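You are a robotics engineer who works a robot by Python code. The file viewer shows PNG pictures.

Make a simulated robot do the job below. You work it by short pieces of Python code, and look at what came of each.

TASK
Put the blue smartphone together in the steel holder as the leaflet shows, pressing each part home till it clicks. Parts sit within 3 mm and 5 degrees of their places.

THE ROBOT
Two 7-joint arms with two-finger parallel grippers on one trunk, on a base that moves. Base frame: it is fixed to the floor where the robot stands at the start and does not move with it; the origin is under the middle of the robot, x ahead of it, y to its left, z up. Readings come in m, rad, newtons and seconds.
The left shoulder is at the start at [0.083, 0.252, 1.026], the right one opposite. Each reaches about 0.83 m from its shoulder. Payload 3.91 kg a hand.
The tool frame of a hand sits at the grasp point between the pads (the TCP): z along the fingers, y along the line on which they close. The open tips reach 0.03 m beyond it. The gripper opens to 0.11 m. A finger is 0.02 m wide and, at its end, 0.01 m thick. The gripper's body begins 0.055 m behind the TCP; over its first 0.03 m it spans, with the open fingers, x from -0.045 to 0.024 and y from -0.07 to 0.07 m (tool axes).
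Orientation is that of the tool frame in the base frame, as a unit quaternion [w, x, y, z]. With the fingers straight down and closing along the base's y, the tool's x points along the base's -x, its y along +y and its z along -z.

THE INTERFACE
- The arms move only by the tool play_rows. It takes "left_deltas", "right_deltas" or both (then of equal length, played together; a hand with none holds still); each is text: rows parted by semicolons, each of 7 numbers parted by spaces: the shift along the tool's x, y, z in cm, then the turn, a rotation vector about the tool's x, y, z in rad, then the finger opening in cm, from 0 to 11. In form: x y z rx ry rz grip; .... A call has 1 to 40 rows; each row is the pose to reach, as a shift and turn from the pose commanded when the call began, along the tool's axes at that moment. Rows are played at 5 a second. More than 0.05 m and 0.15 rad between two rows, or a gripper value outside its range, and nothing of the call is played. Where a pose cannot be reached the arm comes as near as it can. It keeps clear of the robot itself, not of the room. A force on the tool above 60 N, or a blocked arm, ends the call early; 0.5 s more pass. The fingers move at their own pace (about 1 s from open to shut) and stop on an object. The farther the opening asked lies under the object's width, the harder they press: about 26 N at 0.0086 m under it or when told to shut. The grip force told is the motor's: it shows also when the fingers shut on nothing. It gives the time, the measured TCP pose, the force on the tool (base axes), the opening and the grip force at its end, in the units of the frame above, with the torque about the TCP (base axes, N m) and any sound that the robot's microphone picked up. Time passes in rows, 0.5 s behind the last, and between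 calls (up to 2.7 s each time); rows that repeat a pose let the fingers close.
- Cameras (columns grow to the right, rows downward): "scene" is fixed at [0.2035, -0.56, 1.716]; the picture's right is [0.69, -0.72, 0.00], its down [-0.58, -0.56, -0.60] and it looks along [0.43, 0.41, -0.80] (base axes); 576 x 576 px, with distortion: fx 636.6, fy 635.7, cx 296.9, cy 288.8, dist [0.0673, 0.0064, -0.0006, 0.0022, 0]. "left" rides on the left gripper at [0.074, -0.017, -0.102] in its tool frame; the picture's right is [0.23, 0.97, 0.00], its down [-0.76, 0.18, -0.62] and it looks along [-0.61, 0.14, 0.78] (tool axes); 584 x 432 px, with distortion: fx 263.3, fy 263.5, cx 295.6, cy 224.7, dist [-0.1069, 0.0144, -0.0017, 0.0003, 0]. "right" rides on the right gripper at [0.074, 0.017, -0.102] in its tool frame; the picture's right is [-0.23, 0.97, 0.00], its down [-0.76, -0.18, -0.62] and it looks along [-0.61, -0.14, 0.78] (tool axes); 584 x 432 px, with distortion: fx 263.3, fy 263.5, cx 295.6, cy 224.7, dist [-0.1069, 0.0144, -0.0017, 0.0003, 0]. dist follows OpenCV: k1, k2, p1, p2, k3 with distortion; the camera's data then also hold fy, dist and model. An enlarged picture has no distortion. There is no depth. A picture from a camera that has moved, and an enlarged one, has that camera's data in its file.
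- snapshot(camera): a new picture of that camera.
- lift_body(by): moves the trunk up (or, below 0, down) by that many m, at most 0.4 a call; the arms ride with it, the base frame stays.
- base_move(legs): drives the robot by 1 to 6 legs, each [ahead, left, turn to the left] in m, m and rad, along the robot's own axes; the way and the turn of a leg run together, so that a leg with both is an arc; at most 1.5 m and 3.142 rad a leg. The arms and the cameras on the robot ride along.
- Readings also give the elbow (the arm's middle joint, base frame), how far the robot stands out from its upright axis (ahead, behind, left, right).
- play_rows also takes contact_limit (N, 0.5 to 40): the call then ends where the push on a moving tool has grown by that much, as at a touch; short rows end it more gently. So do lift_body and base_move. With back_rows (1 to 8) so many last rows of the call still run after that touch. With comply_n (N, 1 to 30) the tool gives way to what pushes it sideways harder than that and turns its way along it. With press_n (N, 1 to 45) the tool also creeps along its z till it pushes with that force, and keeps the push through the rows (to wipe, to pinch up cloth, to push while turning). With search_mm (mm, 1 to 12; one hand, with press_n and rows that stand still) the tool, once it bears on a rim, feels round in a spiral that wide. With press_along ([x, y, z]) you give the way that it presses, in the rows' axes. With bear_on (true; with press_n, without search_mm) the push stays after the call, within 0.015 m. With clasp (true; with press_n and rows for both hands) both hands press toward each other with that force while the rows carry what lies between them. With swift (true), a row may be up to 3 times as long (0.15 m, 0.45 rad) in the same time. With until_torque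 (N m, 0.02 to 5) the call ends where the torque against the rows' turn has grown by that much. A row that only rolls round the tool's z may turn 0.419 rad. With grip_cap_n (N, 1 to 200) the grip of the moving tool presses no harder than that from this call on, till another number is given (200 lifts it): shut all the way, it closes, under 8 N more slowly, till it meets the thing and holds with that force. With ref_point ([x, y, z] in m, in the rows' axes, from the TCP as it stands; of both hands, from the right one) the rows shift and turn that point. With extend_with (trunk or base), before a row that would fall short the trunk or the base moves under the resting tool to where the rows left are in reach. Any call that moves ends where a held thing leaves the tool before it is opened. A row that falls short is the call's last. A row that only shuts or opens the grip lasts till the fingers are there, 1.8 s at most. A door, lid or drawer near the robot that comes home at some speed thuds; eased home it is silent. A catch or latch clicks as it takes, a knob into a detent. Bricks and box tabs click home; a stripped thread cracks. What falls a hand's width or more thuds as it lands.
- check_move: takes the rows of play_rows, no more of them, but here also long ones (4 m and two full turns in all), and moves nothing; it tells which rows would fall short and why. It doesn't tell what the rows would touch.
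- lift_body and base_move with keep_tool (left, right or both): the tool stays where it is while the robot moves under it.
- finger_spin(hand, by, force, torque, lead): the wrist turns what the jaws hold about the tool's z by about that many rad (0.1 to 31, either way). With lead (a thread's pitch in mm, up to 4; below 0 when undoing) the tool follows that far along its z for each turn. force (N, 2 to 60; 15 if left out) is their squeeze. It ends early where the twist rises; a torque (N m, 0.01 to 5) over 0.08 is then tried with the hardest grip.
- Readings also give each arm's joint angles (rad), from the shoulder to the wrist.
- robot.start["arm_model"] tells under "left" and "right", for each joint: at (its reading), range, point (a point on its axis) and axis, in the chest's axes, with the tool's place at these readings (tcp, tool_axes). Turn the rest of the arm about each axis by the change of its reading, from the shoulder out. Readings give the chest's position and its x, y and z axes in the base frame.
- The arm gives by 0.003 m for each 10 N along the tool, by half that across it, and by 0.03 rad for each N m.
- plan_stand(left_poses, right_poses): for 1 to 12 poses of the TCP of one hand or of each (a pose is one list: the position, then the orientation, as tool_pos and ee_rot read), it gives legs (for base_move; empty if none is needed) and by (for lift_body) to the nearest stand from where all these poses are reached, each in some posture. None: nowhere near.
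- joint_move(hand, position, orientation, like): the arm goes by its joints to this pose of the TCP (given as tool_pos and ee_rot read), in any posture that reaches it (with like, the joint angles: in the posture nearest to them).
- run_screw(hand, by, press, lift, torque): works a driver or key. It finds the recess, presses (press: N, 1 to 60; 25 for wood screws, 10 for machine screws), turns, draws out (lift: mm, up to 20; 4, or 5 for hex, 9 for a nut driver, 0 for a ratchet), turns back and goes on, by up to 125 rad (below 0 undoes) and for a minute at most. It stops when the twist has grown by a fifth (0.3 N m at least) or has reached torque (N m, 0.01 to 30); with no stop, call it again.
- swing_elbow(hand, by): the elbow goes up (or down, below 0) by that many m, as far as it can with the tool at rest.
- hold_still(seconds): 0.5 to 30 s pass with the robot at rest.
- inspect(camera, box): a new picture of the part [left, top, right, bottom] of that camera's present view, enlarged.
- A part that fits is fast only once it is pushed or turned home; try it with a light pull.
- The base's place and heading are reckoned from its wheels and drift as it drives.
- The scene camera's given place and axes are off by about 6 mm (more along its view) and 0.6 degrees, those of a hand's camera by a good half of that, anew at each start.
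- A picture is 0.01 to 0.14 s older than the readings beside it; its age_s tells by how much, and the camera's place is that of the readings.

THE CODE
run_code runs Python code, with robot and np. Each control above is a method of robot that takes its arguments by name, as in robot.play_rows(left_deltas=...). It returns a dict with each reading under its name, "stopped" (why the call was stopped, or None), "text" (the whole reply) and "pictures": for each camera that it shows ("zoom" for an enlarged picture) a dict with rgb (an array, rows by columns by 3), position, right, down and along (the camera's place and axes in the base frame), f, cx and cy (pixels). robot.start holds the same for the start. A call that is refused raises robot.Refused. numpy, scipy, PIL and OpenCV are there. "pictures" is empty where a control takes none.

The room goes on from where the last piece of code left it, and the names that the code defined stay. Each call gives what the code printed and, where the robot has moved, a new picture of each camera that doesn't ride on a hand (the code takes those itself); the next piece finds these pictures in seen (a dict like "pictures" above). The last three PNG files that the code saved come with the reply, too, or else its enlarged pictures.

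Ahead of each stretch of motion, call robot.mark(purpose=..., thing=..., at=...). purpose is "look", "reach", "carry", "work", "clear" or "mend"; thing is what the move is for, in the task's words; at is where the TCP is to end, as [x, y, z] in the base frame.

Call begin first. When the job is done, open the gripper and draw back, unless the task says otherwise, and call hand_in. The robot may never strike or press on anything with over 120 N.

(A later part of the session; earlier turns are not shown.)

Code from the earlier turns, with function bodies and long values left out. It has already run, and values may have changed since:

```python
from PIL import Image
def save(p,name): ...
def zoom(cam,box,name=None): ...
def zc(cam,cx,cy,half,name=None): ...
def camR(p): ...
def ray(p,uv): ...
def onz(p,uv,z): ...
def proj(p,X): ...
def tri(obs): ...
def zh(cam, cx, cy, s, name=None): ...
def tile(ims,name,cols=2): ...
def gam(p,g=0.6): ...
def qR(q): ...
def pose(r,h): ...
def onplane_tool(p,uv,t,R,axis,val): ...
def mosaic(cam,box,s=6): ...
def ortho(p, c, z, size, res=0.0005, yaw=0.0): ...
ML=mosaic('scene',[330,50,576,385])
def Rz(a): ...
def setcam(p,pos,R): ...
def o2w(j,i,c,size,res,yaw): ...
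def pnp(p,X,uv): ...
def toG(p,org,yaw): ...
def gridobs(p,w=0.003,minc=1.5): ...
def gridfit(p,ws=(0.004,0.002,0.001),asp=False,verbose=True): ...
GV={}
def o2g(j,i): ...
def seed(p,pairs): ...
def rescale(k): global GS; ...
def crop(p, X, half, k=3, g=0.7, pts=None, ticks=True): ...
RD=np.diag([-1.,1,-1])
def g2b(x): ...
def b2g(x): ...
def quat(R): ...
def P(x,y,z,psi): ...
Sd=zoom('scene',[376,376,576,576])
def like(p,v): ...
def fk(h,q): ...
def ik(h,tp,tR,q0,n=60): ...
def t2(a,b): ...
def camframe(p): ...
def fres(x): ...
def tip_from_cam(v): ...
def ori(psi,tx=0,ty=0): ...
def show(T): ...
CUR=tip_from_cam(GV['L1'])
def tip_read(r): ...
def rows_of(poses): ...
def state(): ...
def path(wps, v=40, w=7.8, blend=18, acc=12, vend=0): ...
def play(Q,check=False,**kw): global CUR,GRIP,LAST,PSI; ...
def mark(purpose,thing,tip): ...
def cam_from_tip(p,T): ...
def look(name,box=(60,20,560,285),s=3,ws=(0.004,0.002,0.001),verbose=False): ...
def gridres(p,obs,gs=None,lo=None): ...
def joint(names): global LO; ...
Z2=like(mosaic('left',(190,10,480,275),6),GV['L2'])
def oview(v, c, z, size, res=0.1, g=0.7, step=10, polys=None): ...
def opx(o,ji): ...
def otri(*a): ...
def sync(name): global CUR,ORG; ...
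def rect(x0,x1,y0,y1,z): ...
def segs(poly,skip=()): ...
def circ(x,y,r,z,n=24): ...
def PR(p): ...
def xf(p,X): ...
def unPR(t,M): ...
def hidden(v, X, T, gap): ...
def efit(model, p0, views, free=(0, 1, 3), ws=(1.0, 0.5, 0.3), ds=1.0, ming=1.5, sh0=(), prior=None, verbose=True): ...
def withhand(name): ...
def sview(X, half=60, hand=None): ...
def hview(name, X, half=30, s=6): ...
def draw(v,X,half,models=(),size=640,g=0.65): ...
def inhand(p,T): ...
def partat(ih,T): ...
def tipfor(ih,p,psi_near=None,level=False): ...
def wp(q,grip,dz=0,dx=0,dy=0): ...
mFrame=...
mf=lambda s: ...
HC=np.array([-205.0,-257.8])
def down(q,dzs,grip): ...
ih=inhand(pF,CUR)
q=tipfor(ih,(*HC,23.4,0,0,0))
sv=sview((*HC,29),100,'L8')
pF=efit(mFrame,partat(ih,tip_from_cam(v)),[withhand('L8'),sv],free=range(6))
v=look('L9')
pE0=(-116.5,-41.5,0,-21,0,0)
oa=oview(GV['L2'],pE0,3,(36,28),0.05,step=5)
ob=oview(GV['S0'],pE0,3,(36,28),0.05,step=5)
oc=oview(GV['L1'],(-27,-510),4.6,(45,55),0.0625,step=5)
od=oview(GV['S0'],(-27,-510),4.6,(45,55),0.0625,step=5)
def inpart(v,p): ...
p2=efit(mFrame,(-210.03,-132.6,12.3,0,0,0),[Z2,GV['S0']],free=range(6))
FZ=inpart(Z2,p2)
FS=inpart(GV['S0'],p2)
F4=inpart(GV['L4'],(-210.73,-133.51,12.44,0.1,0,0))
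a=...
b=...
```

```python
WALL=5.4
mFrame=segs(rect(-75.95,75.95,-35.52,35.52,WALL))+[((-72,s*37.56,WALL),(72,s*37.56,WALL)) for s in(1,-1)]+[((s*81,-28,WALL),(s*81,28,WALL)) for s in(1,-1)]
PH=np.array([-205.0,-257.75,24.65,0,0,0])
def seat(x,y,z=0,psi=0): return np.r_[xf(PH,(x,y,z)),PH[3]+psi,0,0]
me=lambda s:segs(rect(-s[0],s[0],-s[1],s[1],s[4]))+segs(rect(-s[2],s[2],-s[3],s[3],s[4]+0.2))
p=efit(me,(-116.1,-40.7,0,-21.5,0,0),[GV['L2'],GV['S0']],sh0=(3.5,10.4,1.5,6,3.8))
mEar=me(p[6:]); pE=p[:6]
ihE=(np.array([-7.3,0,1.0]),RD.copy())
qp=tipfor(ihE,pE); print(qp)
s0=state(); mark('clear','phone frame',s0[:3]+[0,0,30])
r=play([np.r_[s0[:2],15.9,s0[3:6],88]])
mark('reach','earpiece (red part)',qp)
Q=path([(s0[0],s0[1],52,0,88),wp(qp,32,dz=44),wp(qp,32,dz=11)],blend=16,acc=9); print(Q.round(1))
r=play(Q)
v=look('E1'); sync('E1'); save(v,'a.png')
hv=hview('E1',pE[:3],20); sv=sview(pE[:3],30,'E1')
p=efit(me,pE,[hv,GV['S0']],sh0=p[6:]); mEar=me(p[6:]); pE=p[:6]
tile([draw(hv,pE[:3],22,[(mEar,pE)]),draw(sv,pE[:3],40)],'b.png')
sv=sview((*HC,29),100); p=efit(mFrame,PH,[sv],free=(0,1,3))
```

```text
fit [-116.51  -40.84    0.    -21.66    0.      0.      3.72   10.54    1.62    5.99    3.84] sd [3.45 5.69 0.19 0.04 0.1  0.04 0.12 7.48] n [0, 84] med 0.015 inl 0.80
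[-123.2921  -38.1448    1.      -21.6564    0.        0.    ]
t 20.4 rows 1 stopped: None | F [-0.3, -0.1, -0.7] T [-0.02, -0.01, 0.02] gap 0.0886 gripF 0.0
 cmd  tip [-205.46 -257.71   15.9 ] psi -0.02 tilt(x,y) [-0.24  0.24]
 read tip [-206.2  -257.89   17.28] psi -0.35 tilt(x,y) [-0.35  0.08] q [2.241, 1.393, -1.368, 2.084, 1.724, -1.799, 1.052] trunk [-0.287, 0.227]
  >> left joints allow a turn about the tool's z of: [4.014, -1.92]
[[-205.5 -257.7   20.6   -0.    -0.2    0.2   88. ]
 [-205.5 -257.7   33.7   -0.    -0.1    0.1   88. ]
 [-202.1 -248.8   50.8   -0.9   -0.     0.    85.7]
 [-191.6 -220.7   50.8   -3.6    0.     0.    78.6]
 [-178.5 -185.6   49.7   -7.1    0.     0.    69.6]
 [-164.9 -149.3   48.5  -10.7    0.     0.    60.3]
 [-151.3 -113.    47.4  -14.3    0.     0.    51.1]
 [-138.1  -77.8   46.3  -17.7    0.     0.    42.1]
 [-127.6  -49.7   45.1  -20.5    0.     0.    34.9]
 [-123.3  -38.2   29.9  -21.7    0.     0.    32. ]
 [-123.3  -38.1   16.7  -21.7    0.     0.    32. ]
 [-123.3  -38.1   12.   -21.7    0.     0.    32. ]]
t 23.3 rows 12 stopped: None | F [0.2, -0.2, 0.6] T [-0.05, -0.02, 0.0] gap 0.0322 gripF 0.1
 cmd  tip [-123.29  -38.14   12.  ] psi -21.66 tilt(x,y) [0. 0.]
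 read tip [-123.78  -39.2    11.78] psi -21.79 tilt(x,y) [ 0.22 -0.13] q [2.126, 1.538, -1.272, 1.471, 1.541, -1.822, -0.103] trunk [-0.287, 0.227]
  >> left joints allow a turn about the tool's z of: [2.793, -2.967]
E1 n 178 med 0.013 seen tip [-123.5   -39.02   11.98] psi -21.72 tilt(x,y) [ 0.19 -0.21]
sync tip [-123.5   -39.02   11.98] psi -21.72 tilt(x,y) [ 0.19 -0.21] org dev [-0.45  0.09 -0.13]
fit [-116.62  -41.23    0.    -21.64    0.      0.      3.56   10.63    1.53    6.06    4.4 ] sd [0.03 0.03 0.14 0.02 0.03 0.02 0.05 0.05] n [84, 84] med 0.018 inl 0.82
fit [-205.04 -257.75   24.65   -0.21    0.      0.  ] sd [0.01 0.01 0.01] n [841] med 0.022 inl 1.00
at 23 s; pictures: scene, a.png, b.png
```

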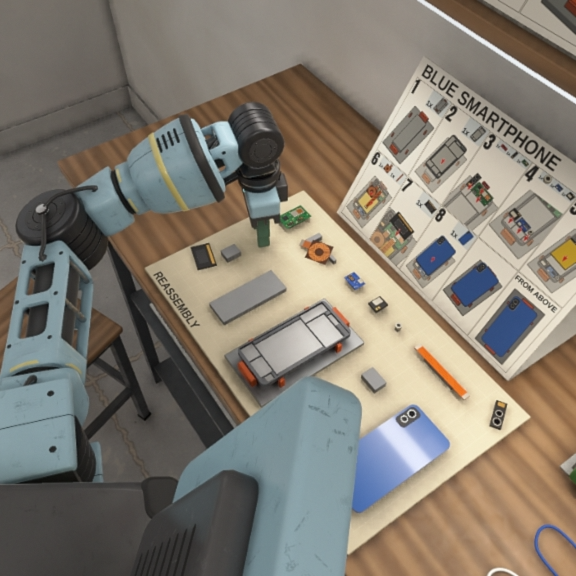

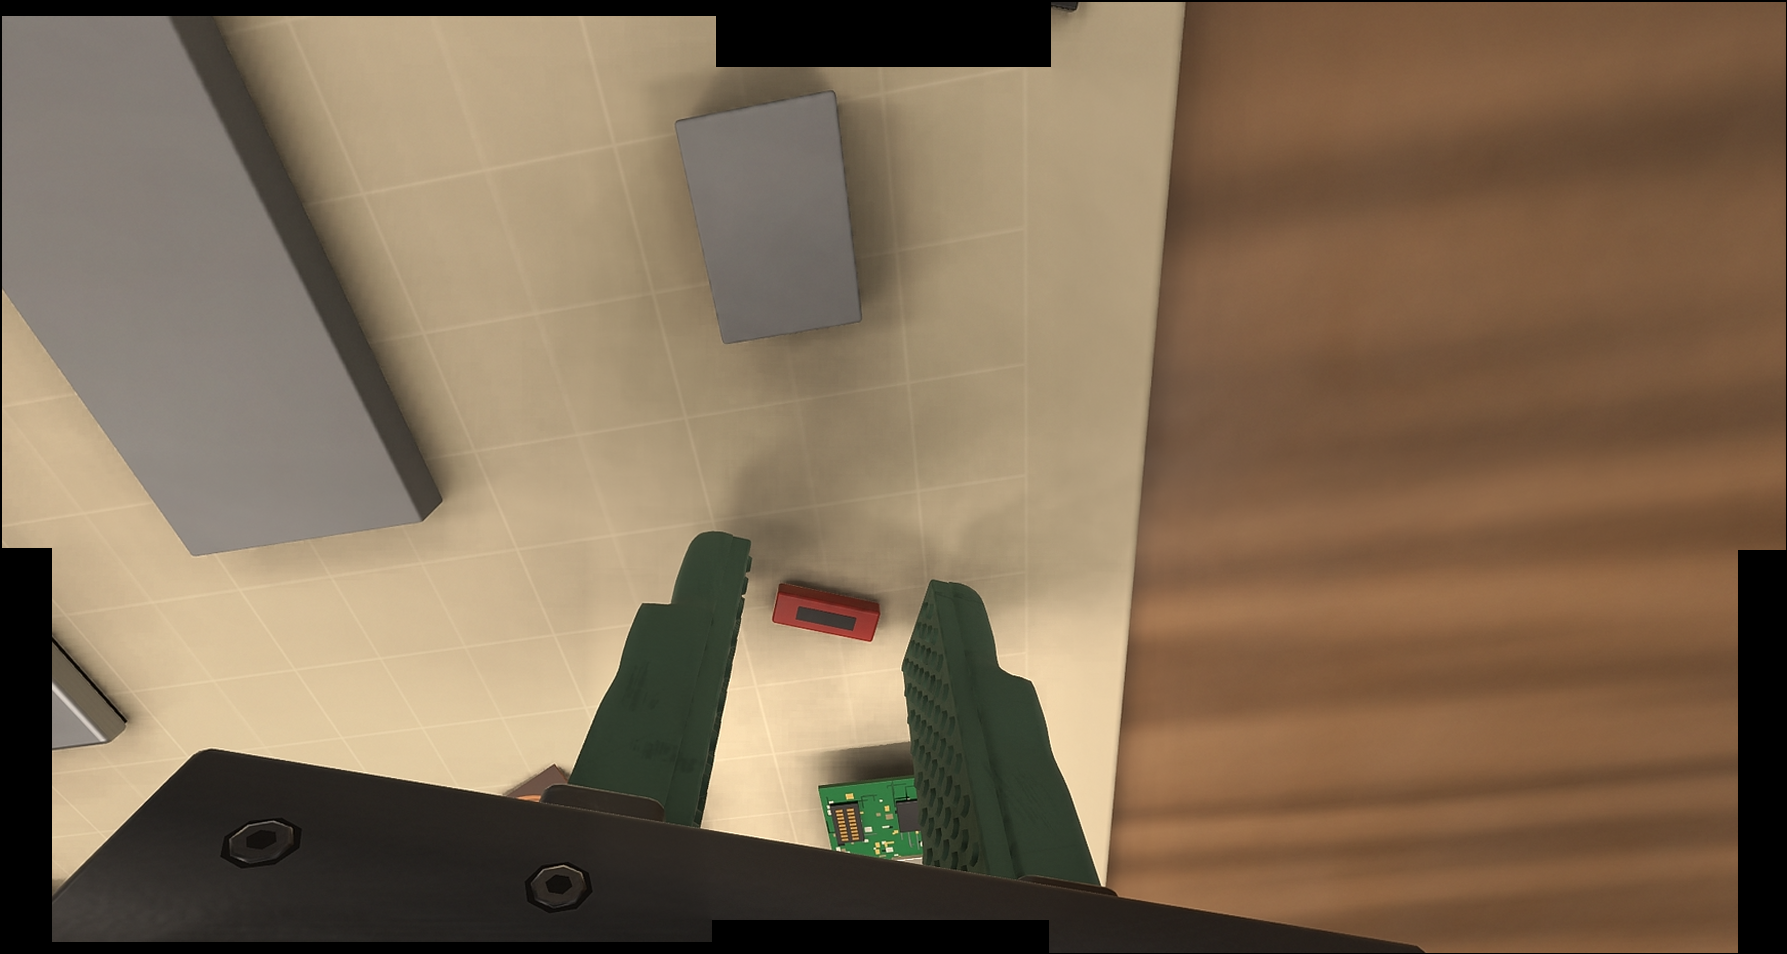

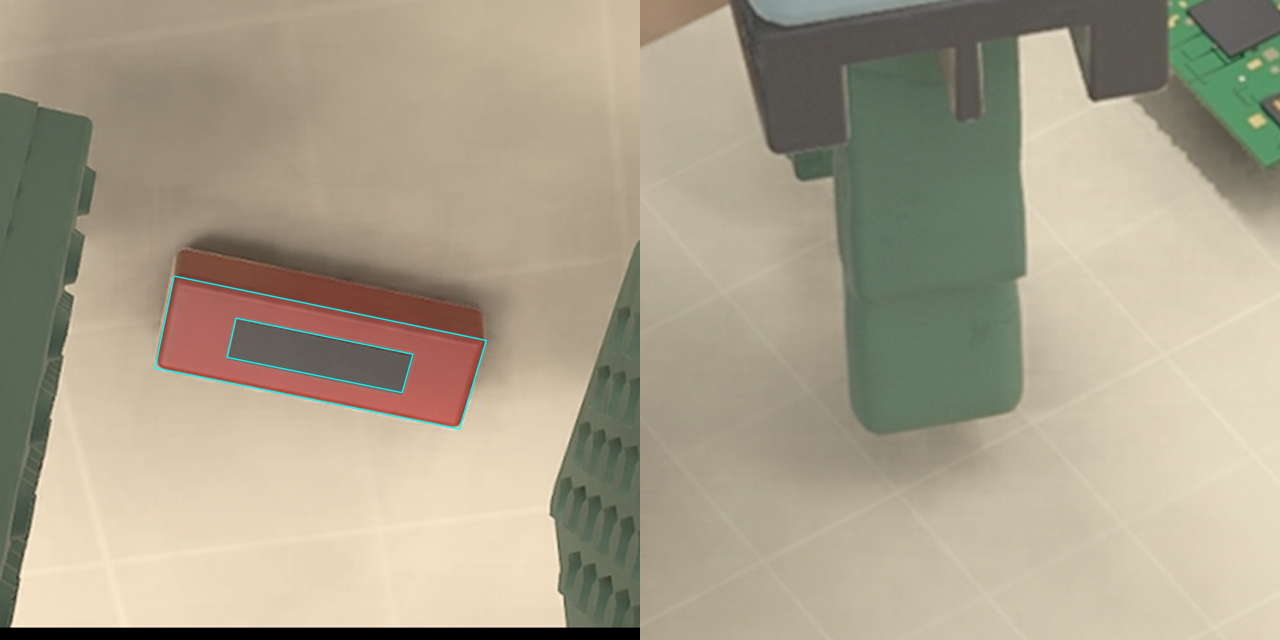

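```python
PH=np.array([-205.04,-257.75,24.65,-0.21,0,0])
qp=tipfor(ihE,pE); print(qp)
mark('reach','earpiece (red part)',qp)
Q=down(qp,(8,3,0),32); Q=np.vstack([Q,np.r_[Q[-1,:6],0]])
r=play(Q,grip_cap_n=12)
v=look('E2'); sync('E2')
hv=hview('E2',pE[:3],20)
p0=partat((np.array([inhand(pE,CUR)[0][0],-0.1,inhand(pE,CUR)[0][2]]),inhand(pE,CUR)[1]),CUR)
p=efit(mEar,p0,[hv]); ih=inhand(p,CUR); print(ih)
tile([draw(hv,pE[:3],22,[(mEar,p)]),draw(hv,pE[:3],22)],'b.png')
```

```text
[-123.4028  -38.534     1.      -21.6398    0.        0.    ]
t 25.1 rows 4 stopped: None | F [0.5, -0.1, 0.5] T [-0.02, -0.03, 0.02] gap 0.0207 gripF 10.3
 cmd  tip [-123.4   -38.53    1.  ] psi -21.64 tilt(x,y) [0. 0.]
 read tip [-124.41  -39.22   -0.05] psi -21.79 tilt(x,y) [-0.22  0.13] q [2.101, 1.543, -1.283, 1.47, 1.553, -1.791, -0.108] trunk [-0.287, 0.227]
  >> left joints allow a turn about the tool's z of: [2.793, -2.967]
E2 n 150 med 0.013 seen tip [-123.6   -38.58    0.68] psi -21.69 tilt(x,y) [-0.25  0.1 ]
sync tip [-123.6   -38.58    0.68] psi -21.69 tilt(x,y) [-0.25  0.1 ] org dev [-0.67 -0.23 -0.71]
fit [-116.26  -41.58    0.    -22.66    0.     -0.  ] sd [0.05 0.11 0.27] n [69] med 0.041 inl 0.62
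(array([-7.934 , -0.0686,  0.6761]), array([[-0.9999, -0.0169,  0.0001],
       [-0.0169,  0.9998, -0.0048],
       [ 0.    , -0.0048, -1.    ]]))
at 25 s; pictures: scene, b.png
```

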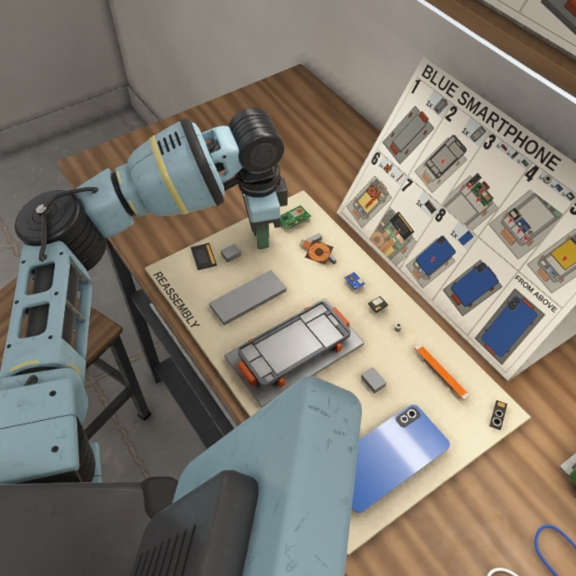

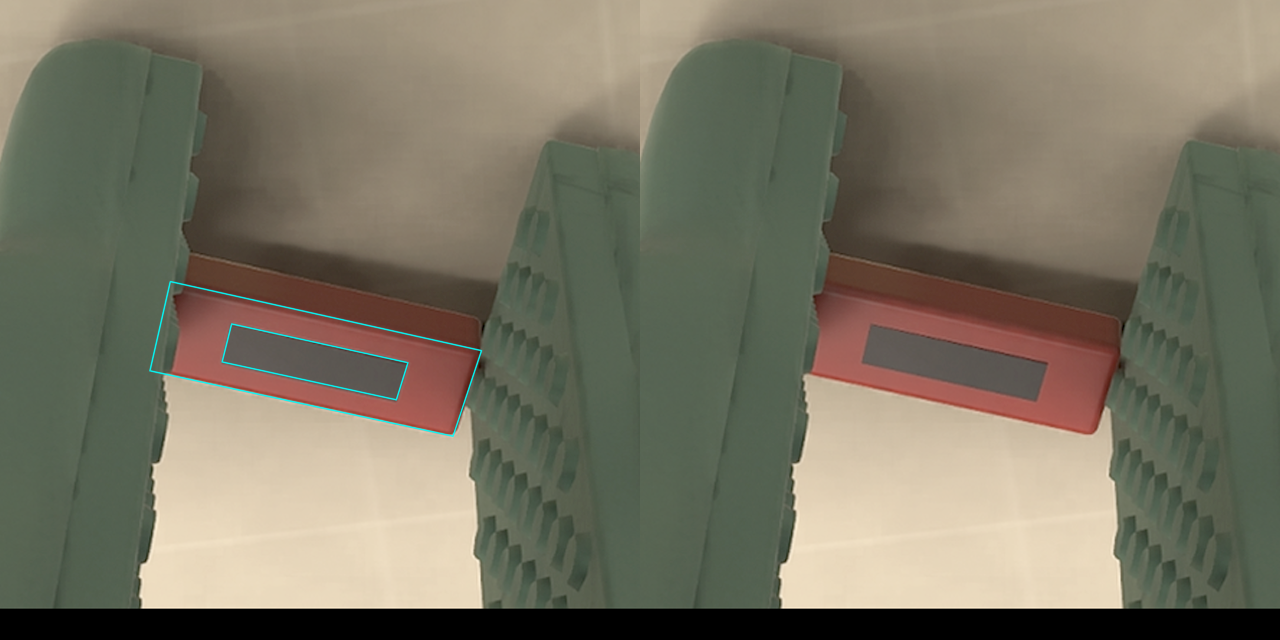

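```python
tE=seat(72.05,0); q=tipfor(ih,tE,level=True); s0=state(); print(q)
mark('carry','earpiece (red part)',q)
Q=path([wp(s0,0,dz=42),wp(q,0,dz=22),wp(q,0,dz=9)],blend=14,acc=7,v=36); print(Q.round(1))
r=play(Q)
v=look('E3',box=(0,0,584,285)); sync('E3')
pp=partat(ih,CUR); hv=hview('E3',pp[:3],25); sv=sview(pp[:3],30,'E3')
mEar2=mEar+[((-3.56,-10,0.2),(-3.56,10,0.2))]
p=efit(mEar2,pp,[hv],free=(0,1,3)); print(inhand(p,CUR)); p6=efit(mEar2,p,[hv],free=range(6))
tile([draw(hv,pp[:3],22,[(mEar2,p)]),draw(hv,pp[:3],22),draw(sv,pp[:3],40)],'b.png')
```

```text
[-140.9247 -258.0504   25.3261    0.7576    0.        0.    ]
[[-123.6  -38.6    4.3  -21.7   -0.3    0.1    0. ]
 [-123.6  -38.6   14.3  -21.7   -0.3    0.1    0. ]
 [-123.6  -38.7   30.7  -21.7   -0.3    0.1    0. ]
 [-124.9  -54.5   43.   -20.1   -0.2    0.1    0. ]
 [-127.2  -83.6   43.6  -17.1   -0.2    0.1    0. ]
 [-129.8 -117.6   44.4  -13.6   -0.2    0.1    0. ]
 [-132.5 -151.8   45.1  -10.1   -0.1    0.1    0. ]
 [-135.2 -185.8   45.8   -6.6   -0.1    0.     0. ]
 [-137.5 -214.9   46.4   -3.7   -0.     0.     0. ]
 [-139.3 -237.6   46.9   -1.3   -0.     0.     0. ]
 [-140.6 -253.8   45.9    0.3   -0.     0.     0. ]
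 [-140.9 -258.1   37.9    0.8    0.     0.     0. ]
 [-140.9 -258.1   34.3    0.8    0.     0.     0. ]]
t 28.2 rows 13 stopped: None | F [-0.8, 0.0, -0.9] T [-0.02, 0.04, 0.0] gap 0.0207 gripF 10.1
 cmd  tip [-140.92 -258.05   34.33] psi 0.76 tilt(x,y) [0. 0.]
 read tip [-141.67 -256.72   33.17] psi 0.34 tilt(x,y) [0.23 0.02] q [2.142, 1.241, -1.216, 1.813, 1.642, -1.894, 0.935] trunk [-0.287, 0.227]
  >> left joints allow a turn about the tool's z of: [3.84, -1.92]
E3 n 544 med 0.016 seen tip [-140.18 -257.65   35.09] psi 0.38 tilt(x,y) [ 0.24 -0.05]
sync tip [-140.18 -257.65   35.09] psi 0.38 tilt(x,y) [ 0.24 -0.05] org dev [-1.1   0.95 -1.25]
fit [-132.24 -257.61   34.42   -0.54    0.51   -0.06] sd [0.02 0.17 0.21] n [88] med 0.029 inl 0.70
(array([-7.9407, -0.0207,  0.6763]), array([[-0.9999, -0.016 ,  0.0001],
       [-0.016 ,  0.9999, -0.0048],
       [ 0.    , -0.0048, -1.    ]]))
fit [-132.79 -257.54   34.95    0.65    2.35    5.94] sd [0.31 0.23 0.48 1.88 2.67 0.44] n [88] med 0.006 inl 0.87
at 28 s; pictures: scene, b.png
```

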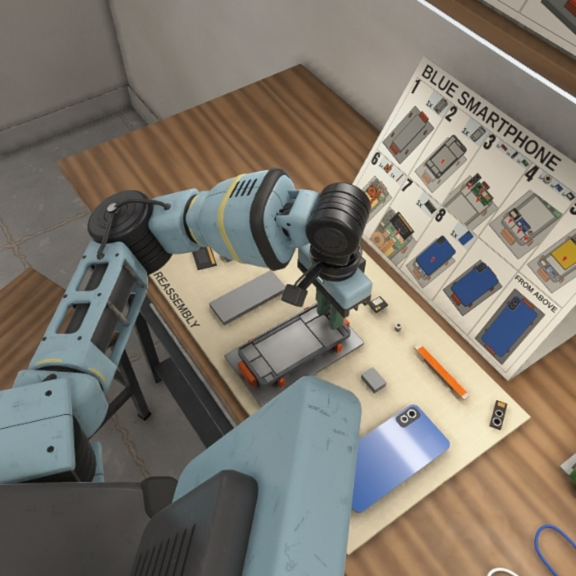

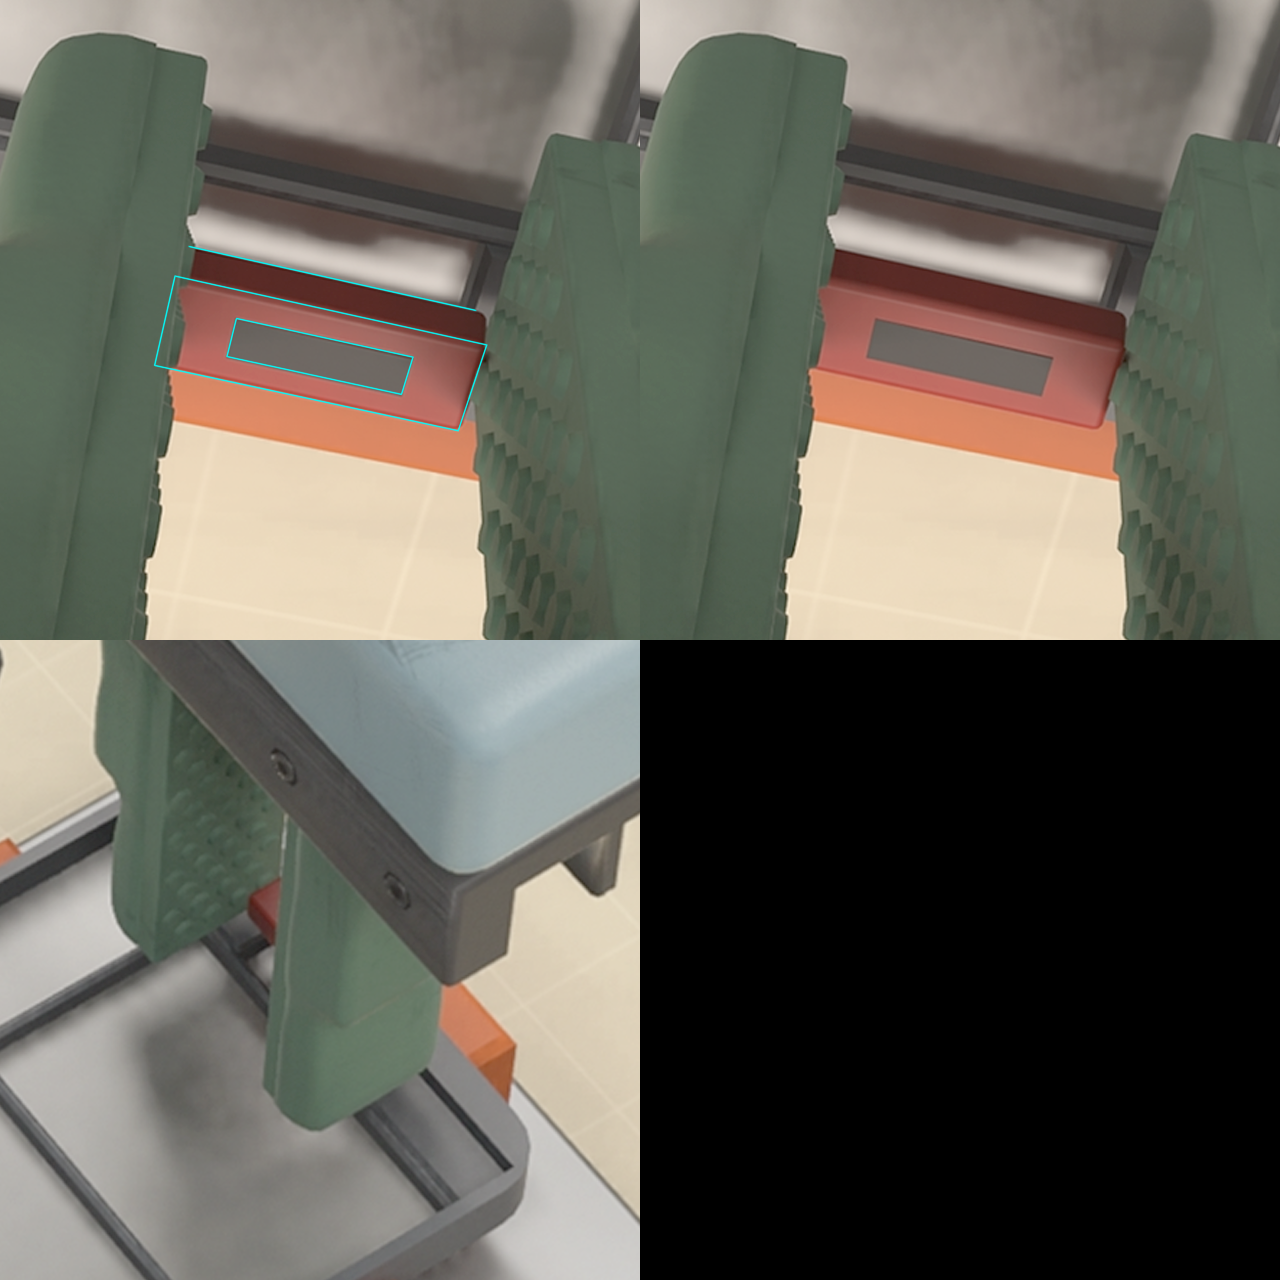

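```python
p4=efit(mEar2,(-132.7,-257.6,34.9,-0.3,0.5,5),[hv],free=(0,1,2,3,5)); ih=inhand(p4,CUR); print(ih)
s0=state(); q=s0[:6].copy(); q[0]+=-133.4-p4[0]; q[1]+=tE[1]-p4[1]; q[3]+=PH[3]-p4[3]; q[2]=27.65; print(q)
mark('carry','earpiece (red part)',q)
r=play(down(q,(5.5,3.5,2,1,0.3,-0.3,-0.9),0),contact_limit=2.5)
v=look('E4',box=(0,0,584,285)); T=tip_from_cam(v)
pp=partat(ih,T); hv=hview('E4',pp[:3],25)
p=efit(mEar,pp,[hv],free=(0,1,3)); print(inhand(p,T))
tile([draw(hv,pp[:3],22,[(mEar,p)]),draw(hv,pp[:3],22)],'b.png')
```

```text
fit [-132.84 -257.69   35.04   -0.66    0.5     5.95] sd [0.32 0.08 0.5  0.17 0.44] n [88] med 0.006 inl 0.87
(array([-7.3429, -0.0885,  0.0631]), array([[-0.9943, -0.0184, -0.1046],
       [-0.018 ,  0.9998, -0.0052],
       [ 0.1046, -0.0033, -0.9945]]))
[-140.7433 -257.9741   27.65      0.822     0.2404   -0.0547]
t 30.1 rows 7 stopped: stopped in row 7 (left hand): the force on the tool changed by as much as was asked; the commanded pose now lies on the row's line, as far along as the tool got | F [0.3, -0.4, 0.2] T [0.0, 0.0, -0.03] gap 0.0207 gripF 10.1
 cmd  tip [-140.74 -257.97   26.75] psi 0.82 tilt(x,y) [ 0.24 -0.05]
 read tip [-141.15 -258.41   29.25] psi 0.80 tilt(x,y) [0.23 0.03] q [2.126, 1.248, -1.22, 1.826, 1.635, -1.878, 0.946] trunk [-0.288, 0.226]
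  >> left joints allow a turn about the tool's z of: [3.84, -1.92]
  >> stopped in row 7 (left hand): the force on the tool changed by as much as was asked; the commanded pose now lies on the row's line, as far along as the tool got
E4 n 513 med 0.016 seen tip [-141.31 -257.92   27.97] psi 0.89 tilt(x,y) [ 0.24 -0.05]
fit [-133.97 -257.9    27.92   -0.16    0.45    5.96] sd [0.02 0.06 0.2 ] n [69] med 0.008 inl 0.83
(array([-7.3415, -0.0979,  0.0631]), array([[-0.9943, -0.0188, -0.1046],
       [-0.0184,  0.9998, -0.0052],
       [ 0.1046, -0.0033, -0.9945]]))
at 30 s; pictures: scene, b.png
```

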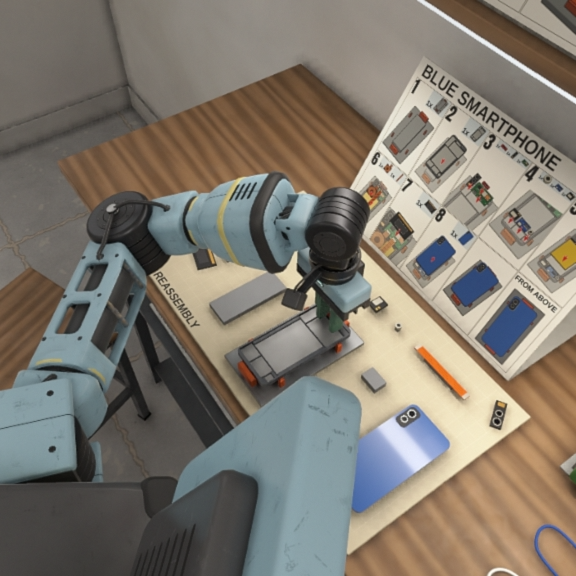

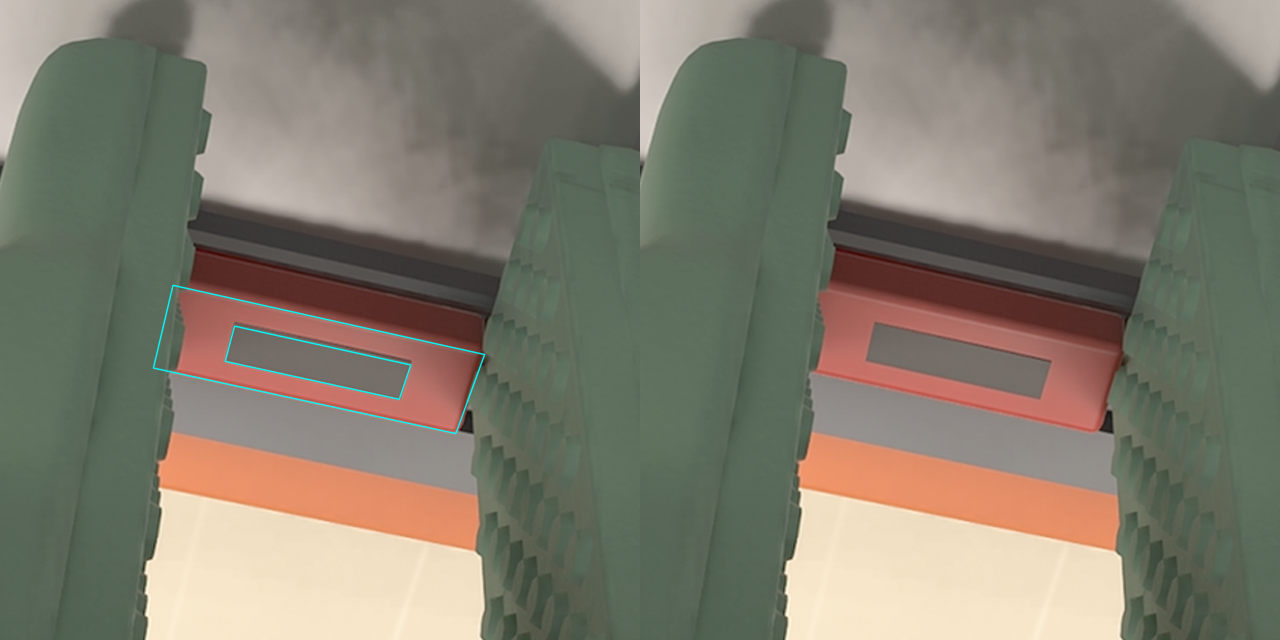

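```python
sync('E4'); s0=state(); q=s0[:6].copy(); q[0]+=0.75; q[2]=28.0
r=play([np.r_[q,0],np.r_[q,0],np.r_[q,27]])
v=look('E5',box=(0,0,584,285)); sync('E5')
hv=hview('E5',tE[:3],25)
p=efit(mEar,tE,[hv],free=(0,1,3)); print(tE)
tile([draw(hv,tE[:3],22,[(mEar,p)]),draw(hv,tE[:3],22)],'b.png')
```

```text
sync tip [-141.31 -257.92   27.97] psi 0.89 tilt(x,y) [ 0.24 -0.05] org dev [ 0.21 -0.5   1.19]
t 30.9 rows 3 stopped: None | F [-0.1, 0.7, -0.8] T [-0.01, -0.01, 0.01] gap 0.0267 gripF 0.0
 cmd  tip [-140.56 -257.92   28.  ] psi 0.89 tilt(x,y) [ 0.24 -0.05]
 read tip [-139.95 -257.83   27.96] psi 1.15 tilt(x,y) [0.21 0.14] q [2.126, 1.244, -1.218, 1.819, 1.635, -1.878, 0.951] trunk [-0.288, 0.226]
  >> left_mean force: [0.15, 0.05, 0.04]
  >> right_mean force: [0.01, -0.02, -0.02]
  >> left joints allow a turn about the tool's z of: [3.84, -1.92]
E5 n 506 med 0.015 seen tip [-140.12 -257.76   28.01] psi 1.33 tilt(x,y) [0.25 0.02]
sync tip [-140.12 -257.76   28.01] psi 1.33 tilt(x,y) [0.25 0.02] org dev [ 0.25 -0.04  0.12]
fit [-132.32 -257.45   24.65    0.77    0.      0.  ] sd [0.03 0.07 0.3 ] n [86] med 0.094 inl 0.62
[-132.9905 -258.0141   24.65     -0.21      0.        0.    ]
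at 31 s; pictures: scene, b.png
```

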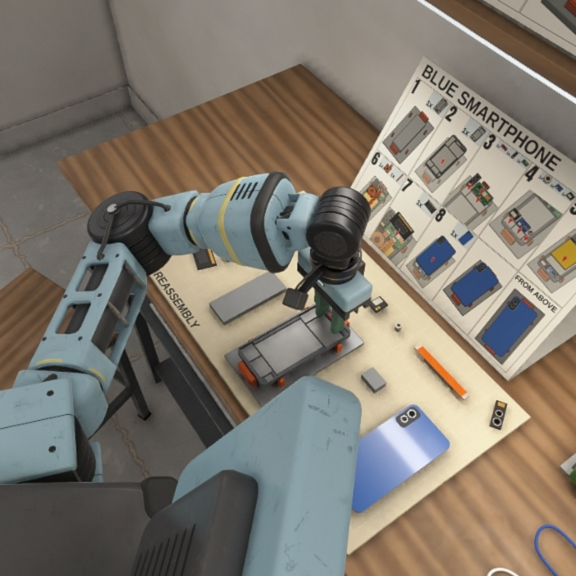

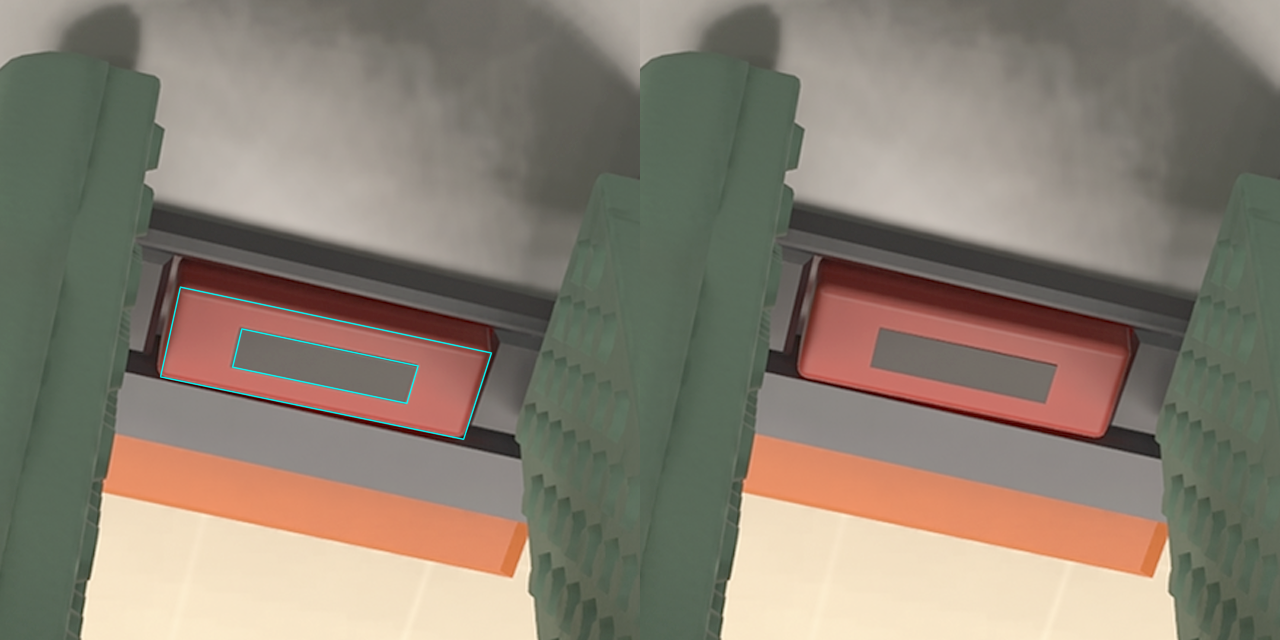

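```python
p=efit(mEar,tE+[0,0,1,0,0,0],[hv],free=(1,2,3))
q=np.array([-141.0,tE[1],29.1,0,0,0]); mark('work','earpiece (red part)',q)
Q=np.vstack([down(q,(3.5,),27),down(q,(3.5,1.5,-0.5,-2.2,-3.5),0)])
r=play(Q)
v=look('E6',box=(0,0,584,285))
```

```text
fit [-132.99 -257.81   26.37    0.14    0.      0.  ] sd [0.04 0.04 0.35] n [86] med 0.058 inl 0.62
t 33.5 rows 6 stopped: None | F [-0.7, 1.5, 8.8] T [0.03, -0.12, 0.05] gap 0.0 gripF 7.7
 cmd  tip [-141.   -258.01   25.6 ] psi 0.00 tilt(x,y) [0. 0.]
 read tip [-140.25 -257.91   29.54] psi -0.00 tilt(x,y) [-0.16 -0.71] q [2.121, 1.253, -1.211, 1.831, 1.632, -1.869, 0.929] trunk [-0.288, 0.226]
  >> left joints allow a turn about the tool's z of: [3.84, -2.094]
  >> heard: snap
E6 n 536 med 0.014 seen tip [-141.15 -257.9    28.96] psi -0.04 tilt(x,y) [-0.07 -0.62]
at 34 s; pictures: scene, 319_zoom.png, 320_zoom.png, 321_zoom.png
```

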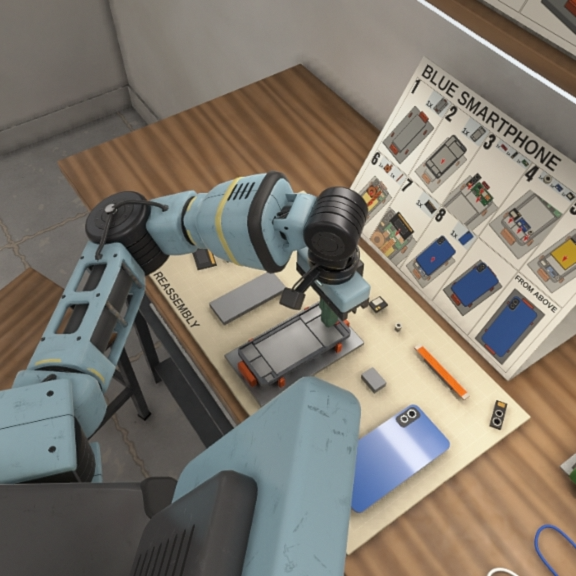

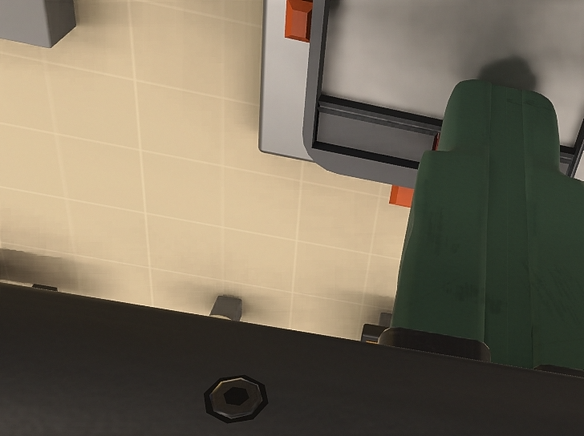

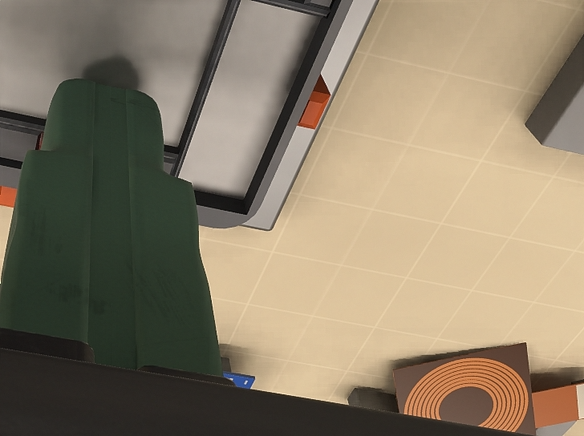

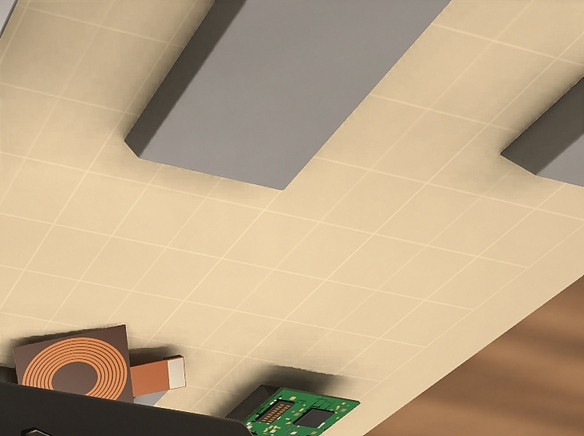

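```python
gl=like(ML,GV['S0']); print('leaflet',onz(gl,(44,965),0)*1000,onz(gl,(1057,1968),0)*1000,'device',onz(like(Sd,GV['S0']),(530,835-576),0)*1000)
mc=lambda s:segs(rect(-s[0],s[0],-s[1],s[1],s[2]))+segs(circ(s[3],0,s[4],s[2]+0.3))+segs(circ(s[5],0,s[6],s[2]+0.3))+segs(rect(s[7],s[8],-s[9],s[9],s[2]+0.2))
L1n=dict(GV['L1']); L1n.pop('hand',None)
p=efit(mc,(-27.8,-510.05,0,-148,0,0),[L1n,GV['S0']],sh0=(21.15,7.75,4.8,12.5,6.05,-1.5,5.1,-19.6,-13.6,4.8)); shC=p[6:]; pC=p[:6]; mCam=mc(shC)
tile([draw(L1n,pC[:3],30,[(mCam,pC)]),draw(GV['S0'],pC[:3],30,[(mCam,pC)])],'b.png')
ihC=(np.array([0,-0.1,1.6]),RD.copy()); qp=tipfor(ihC,pC,-148); s0=state()
Q=path([(s0[0],s0[1],56,0,8),wp(qp,28,dz=42),wp(qp,28,dz=11)],blend=16,acc=9); print(Q.round(1)); play(Q,check=True)
```

```text
leaflet [ 25.585 -60.277   0.   ] [  25.8179 -478.1548    0.    ] device [ -13.0446 -609.768     0.    ]
fit [ -27.88 -509.84    0.   -148.27    0.      0.     21.25    8.01    4.73   12.61    6.13   -1.31    5.08  -19.47  -13.32    4.67] sd [0.05 0.02 0.05 0.02 0.01 0.08 0.06 0.05 0.06 0.06 0.05 0.06 0.04] n [192, 192] med 0.042 inl 0.68
[[-141.  -258.    30.7    0.     0.     0.     1.3]
 [-141.  -258.1   44.4   -0.1    0.     0.     5. ]
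 [-138.3 -264.1   55.7   -3.6    0.     0.     8.5]
 [-133.7 -274.3   55.2   -9.6    0.     0.     9.3]
 [-128.  -287.    54.6  -17.1    0.     0.    10.3]
 [-122.2 -299.9   53.9  -24.7    0.     0.    11.3]
 [-116.3 -312.9   53.3  -32.3    0.     0.    12.4]
 [-110.5 -325.8   52.7  -39.9    0.     0.    13.4]
 [-104.7 -338.8   52.   -47.5    0.     0.    14.4]
 [ -98.9 -351.7   51.4  -55.2    0.     0.    15.4]
 [ -93.1 -364.7   50.8  -62.8    0.     0.    16.5]
 [ -87.3 -377.6   50.1  -70.4    0.     0.    17.5]
 [ -81.5 -390.6   49.5  -78.     0.     0.    18.5]
 [ -75.6 -403.5   48.8  -85.6    0.     0.    19.6]
 [ -69.8 -416.4   48.2  -93.2    0.     0.    20.6]
 [ -64.  -429.4   47.6 -100.9    0.     0.    21.6]
 [ -58.2 -442.3   46.9 -108.5    0.     0.    22.6]
 [ -52.4 -455.3   46.3 -116.1    0.     0.    23.7]
 [ -46.6 -468.2   45.7 -123.7    0.     0.    24.7]
 [ -40.7 -481.2   45.  -131.3    0.     0.    25.7]
 [ -35.1 -493.8   44.4 -138.8    0.     0.    26.7]
 [ -30.5 -504.    43.9 -144.8    0.     0.    27.5]
 [ -27.9 -509.8   31.4 -148.2    0.     0.    28. ]
 [ -27.8 -509.9   17.7 -148.3    0.     0.    28. ]
 [ -27.8 -509.9   12.6 -148.3    0.     0.    28. ]]
25 rows; every row is in reach
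at 34 s; pictures: scene, b.png
```

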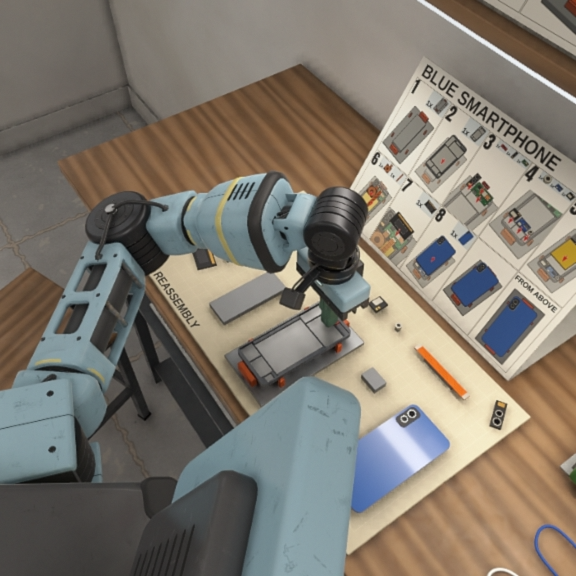

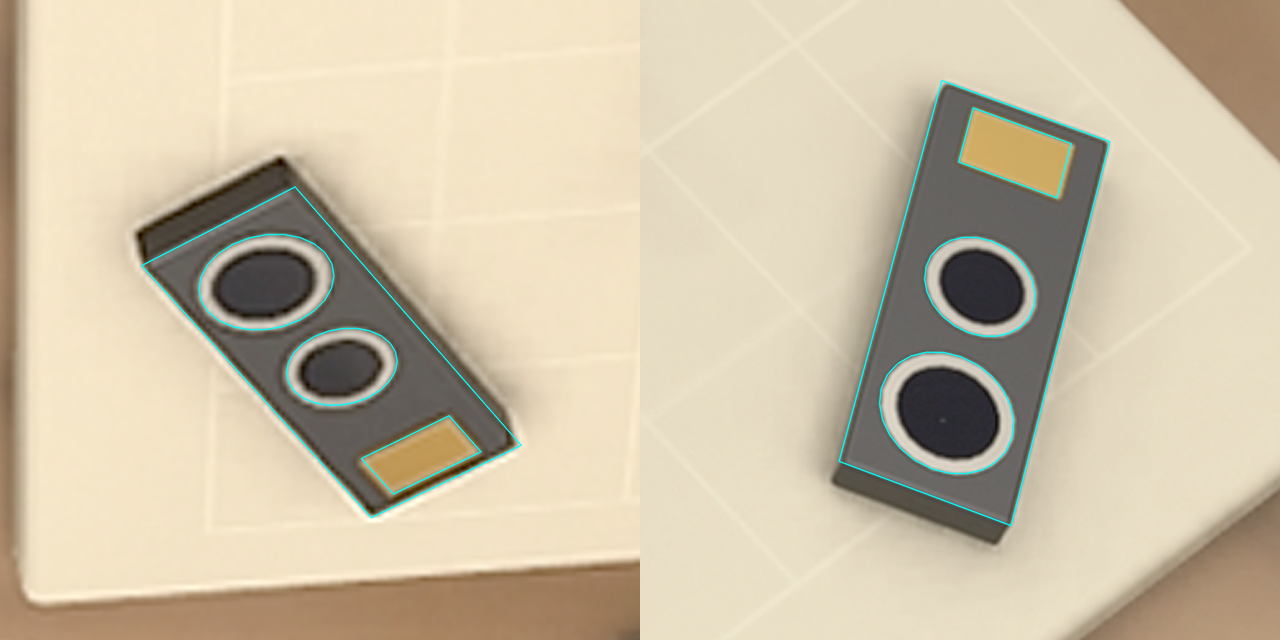

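```python
mark('reach','camera module',qp)
r=play(Q)
v=look('C1',box=(0,0,584,285),verbose=True); sync('C1')
def small(v,name,w=1200): im=Image.fromarray(v['rgb']); im.resize((w,int(im.size[1]*w/im.size[0])),Image.LANCZOS).save(name)
small(v,'a.png')
hv=hview('C1',pC[:3],26)
p=efit(mc,pC,[hv,GV['S0']],sh0=shC); shC=p[6:]; pC=p[:6]; mCam=mc(shC)
sv=sview(tE[:3],30)
efit(mEar,tE,[sv])
tile([draw(hv,pC[:3],30,[(mCam,pC)]),draw(sv,tE[:3],35)],'b.png')
```

```text
t 38.8 rows 25 stopped: None | F [0.5, -0.6, -0.6] T [-0.04, 0.02, 0.02] gap 0.0294 gripF 0.1
 cmd  tip [ -27.83 -509.93   12.6 ] psi -148.27 tilt(x,y) [0. 0.]
 read tip [ -30.27 -509.53   15.54] psi -148.37 tilt(x,y) [-0.15  0.06] q [2.243, 0.424, -1.414, 0.995, 1.529, -1.763, -1.67] trunk [-0.288, 0.226]
  >> left joints allow a turn about the tool's z of: [1.222, -4.712]
167 med 0.013 inl 0.96 [-0.9756 -0.2706  2.1606 -5.0629  1.39   -1.1022] sd [0.0123 0.0179 0.0138 0.0983 0.0841 0.0349]
201 med 0.016 inl 1.0 [ 0.0889  0.063  -0.0749 -0.3128  0.6423  0.1044] sd [0.006  0.0169 0.013  0.0922 0.0439 0.0349]
215 med 0.016 inl 1.0 [-0.0007 -0.0129 -0.0048  0.0801 -0.0026 -0.0044] sd [0.0066 0.0168 0.0128 0.088  0.0474 0.0375]
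C1 n 215 med 0.016 seen tip [ -29.04 -510.8    15.06] psi -148.33 tilt(x,y) [-0.3   0.12]
sync tip [ -29.04 -510.8    15.06] psi -148.33 tilt(x,y) [-0.3   0.12] org dev [-0.73  1.2   0.22]
fit [ -27.89 -510.04    0.   -148.24    0.      0.     21.18    7.9     4.99   12.67    6.06   -1.3     5.07  -19.37  -13.22    4.84] sd [0.03 0.02 0.06 0.03 0.01 0.03 0.04 0.03 0.04 0.02 0.05 0.04 0.04] n [194, 194] med 0.038 inl 0.85
fit [-132.99 -258.01   24.65   -0.21    0.      0.  ] sd [10. 10. 10.] n [0] med 0.000 inl 1.00
at 39 s; pictures: scene, a.png, b.png
```

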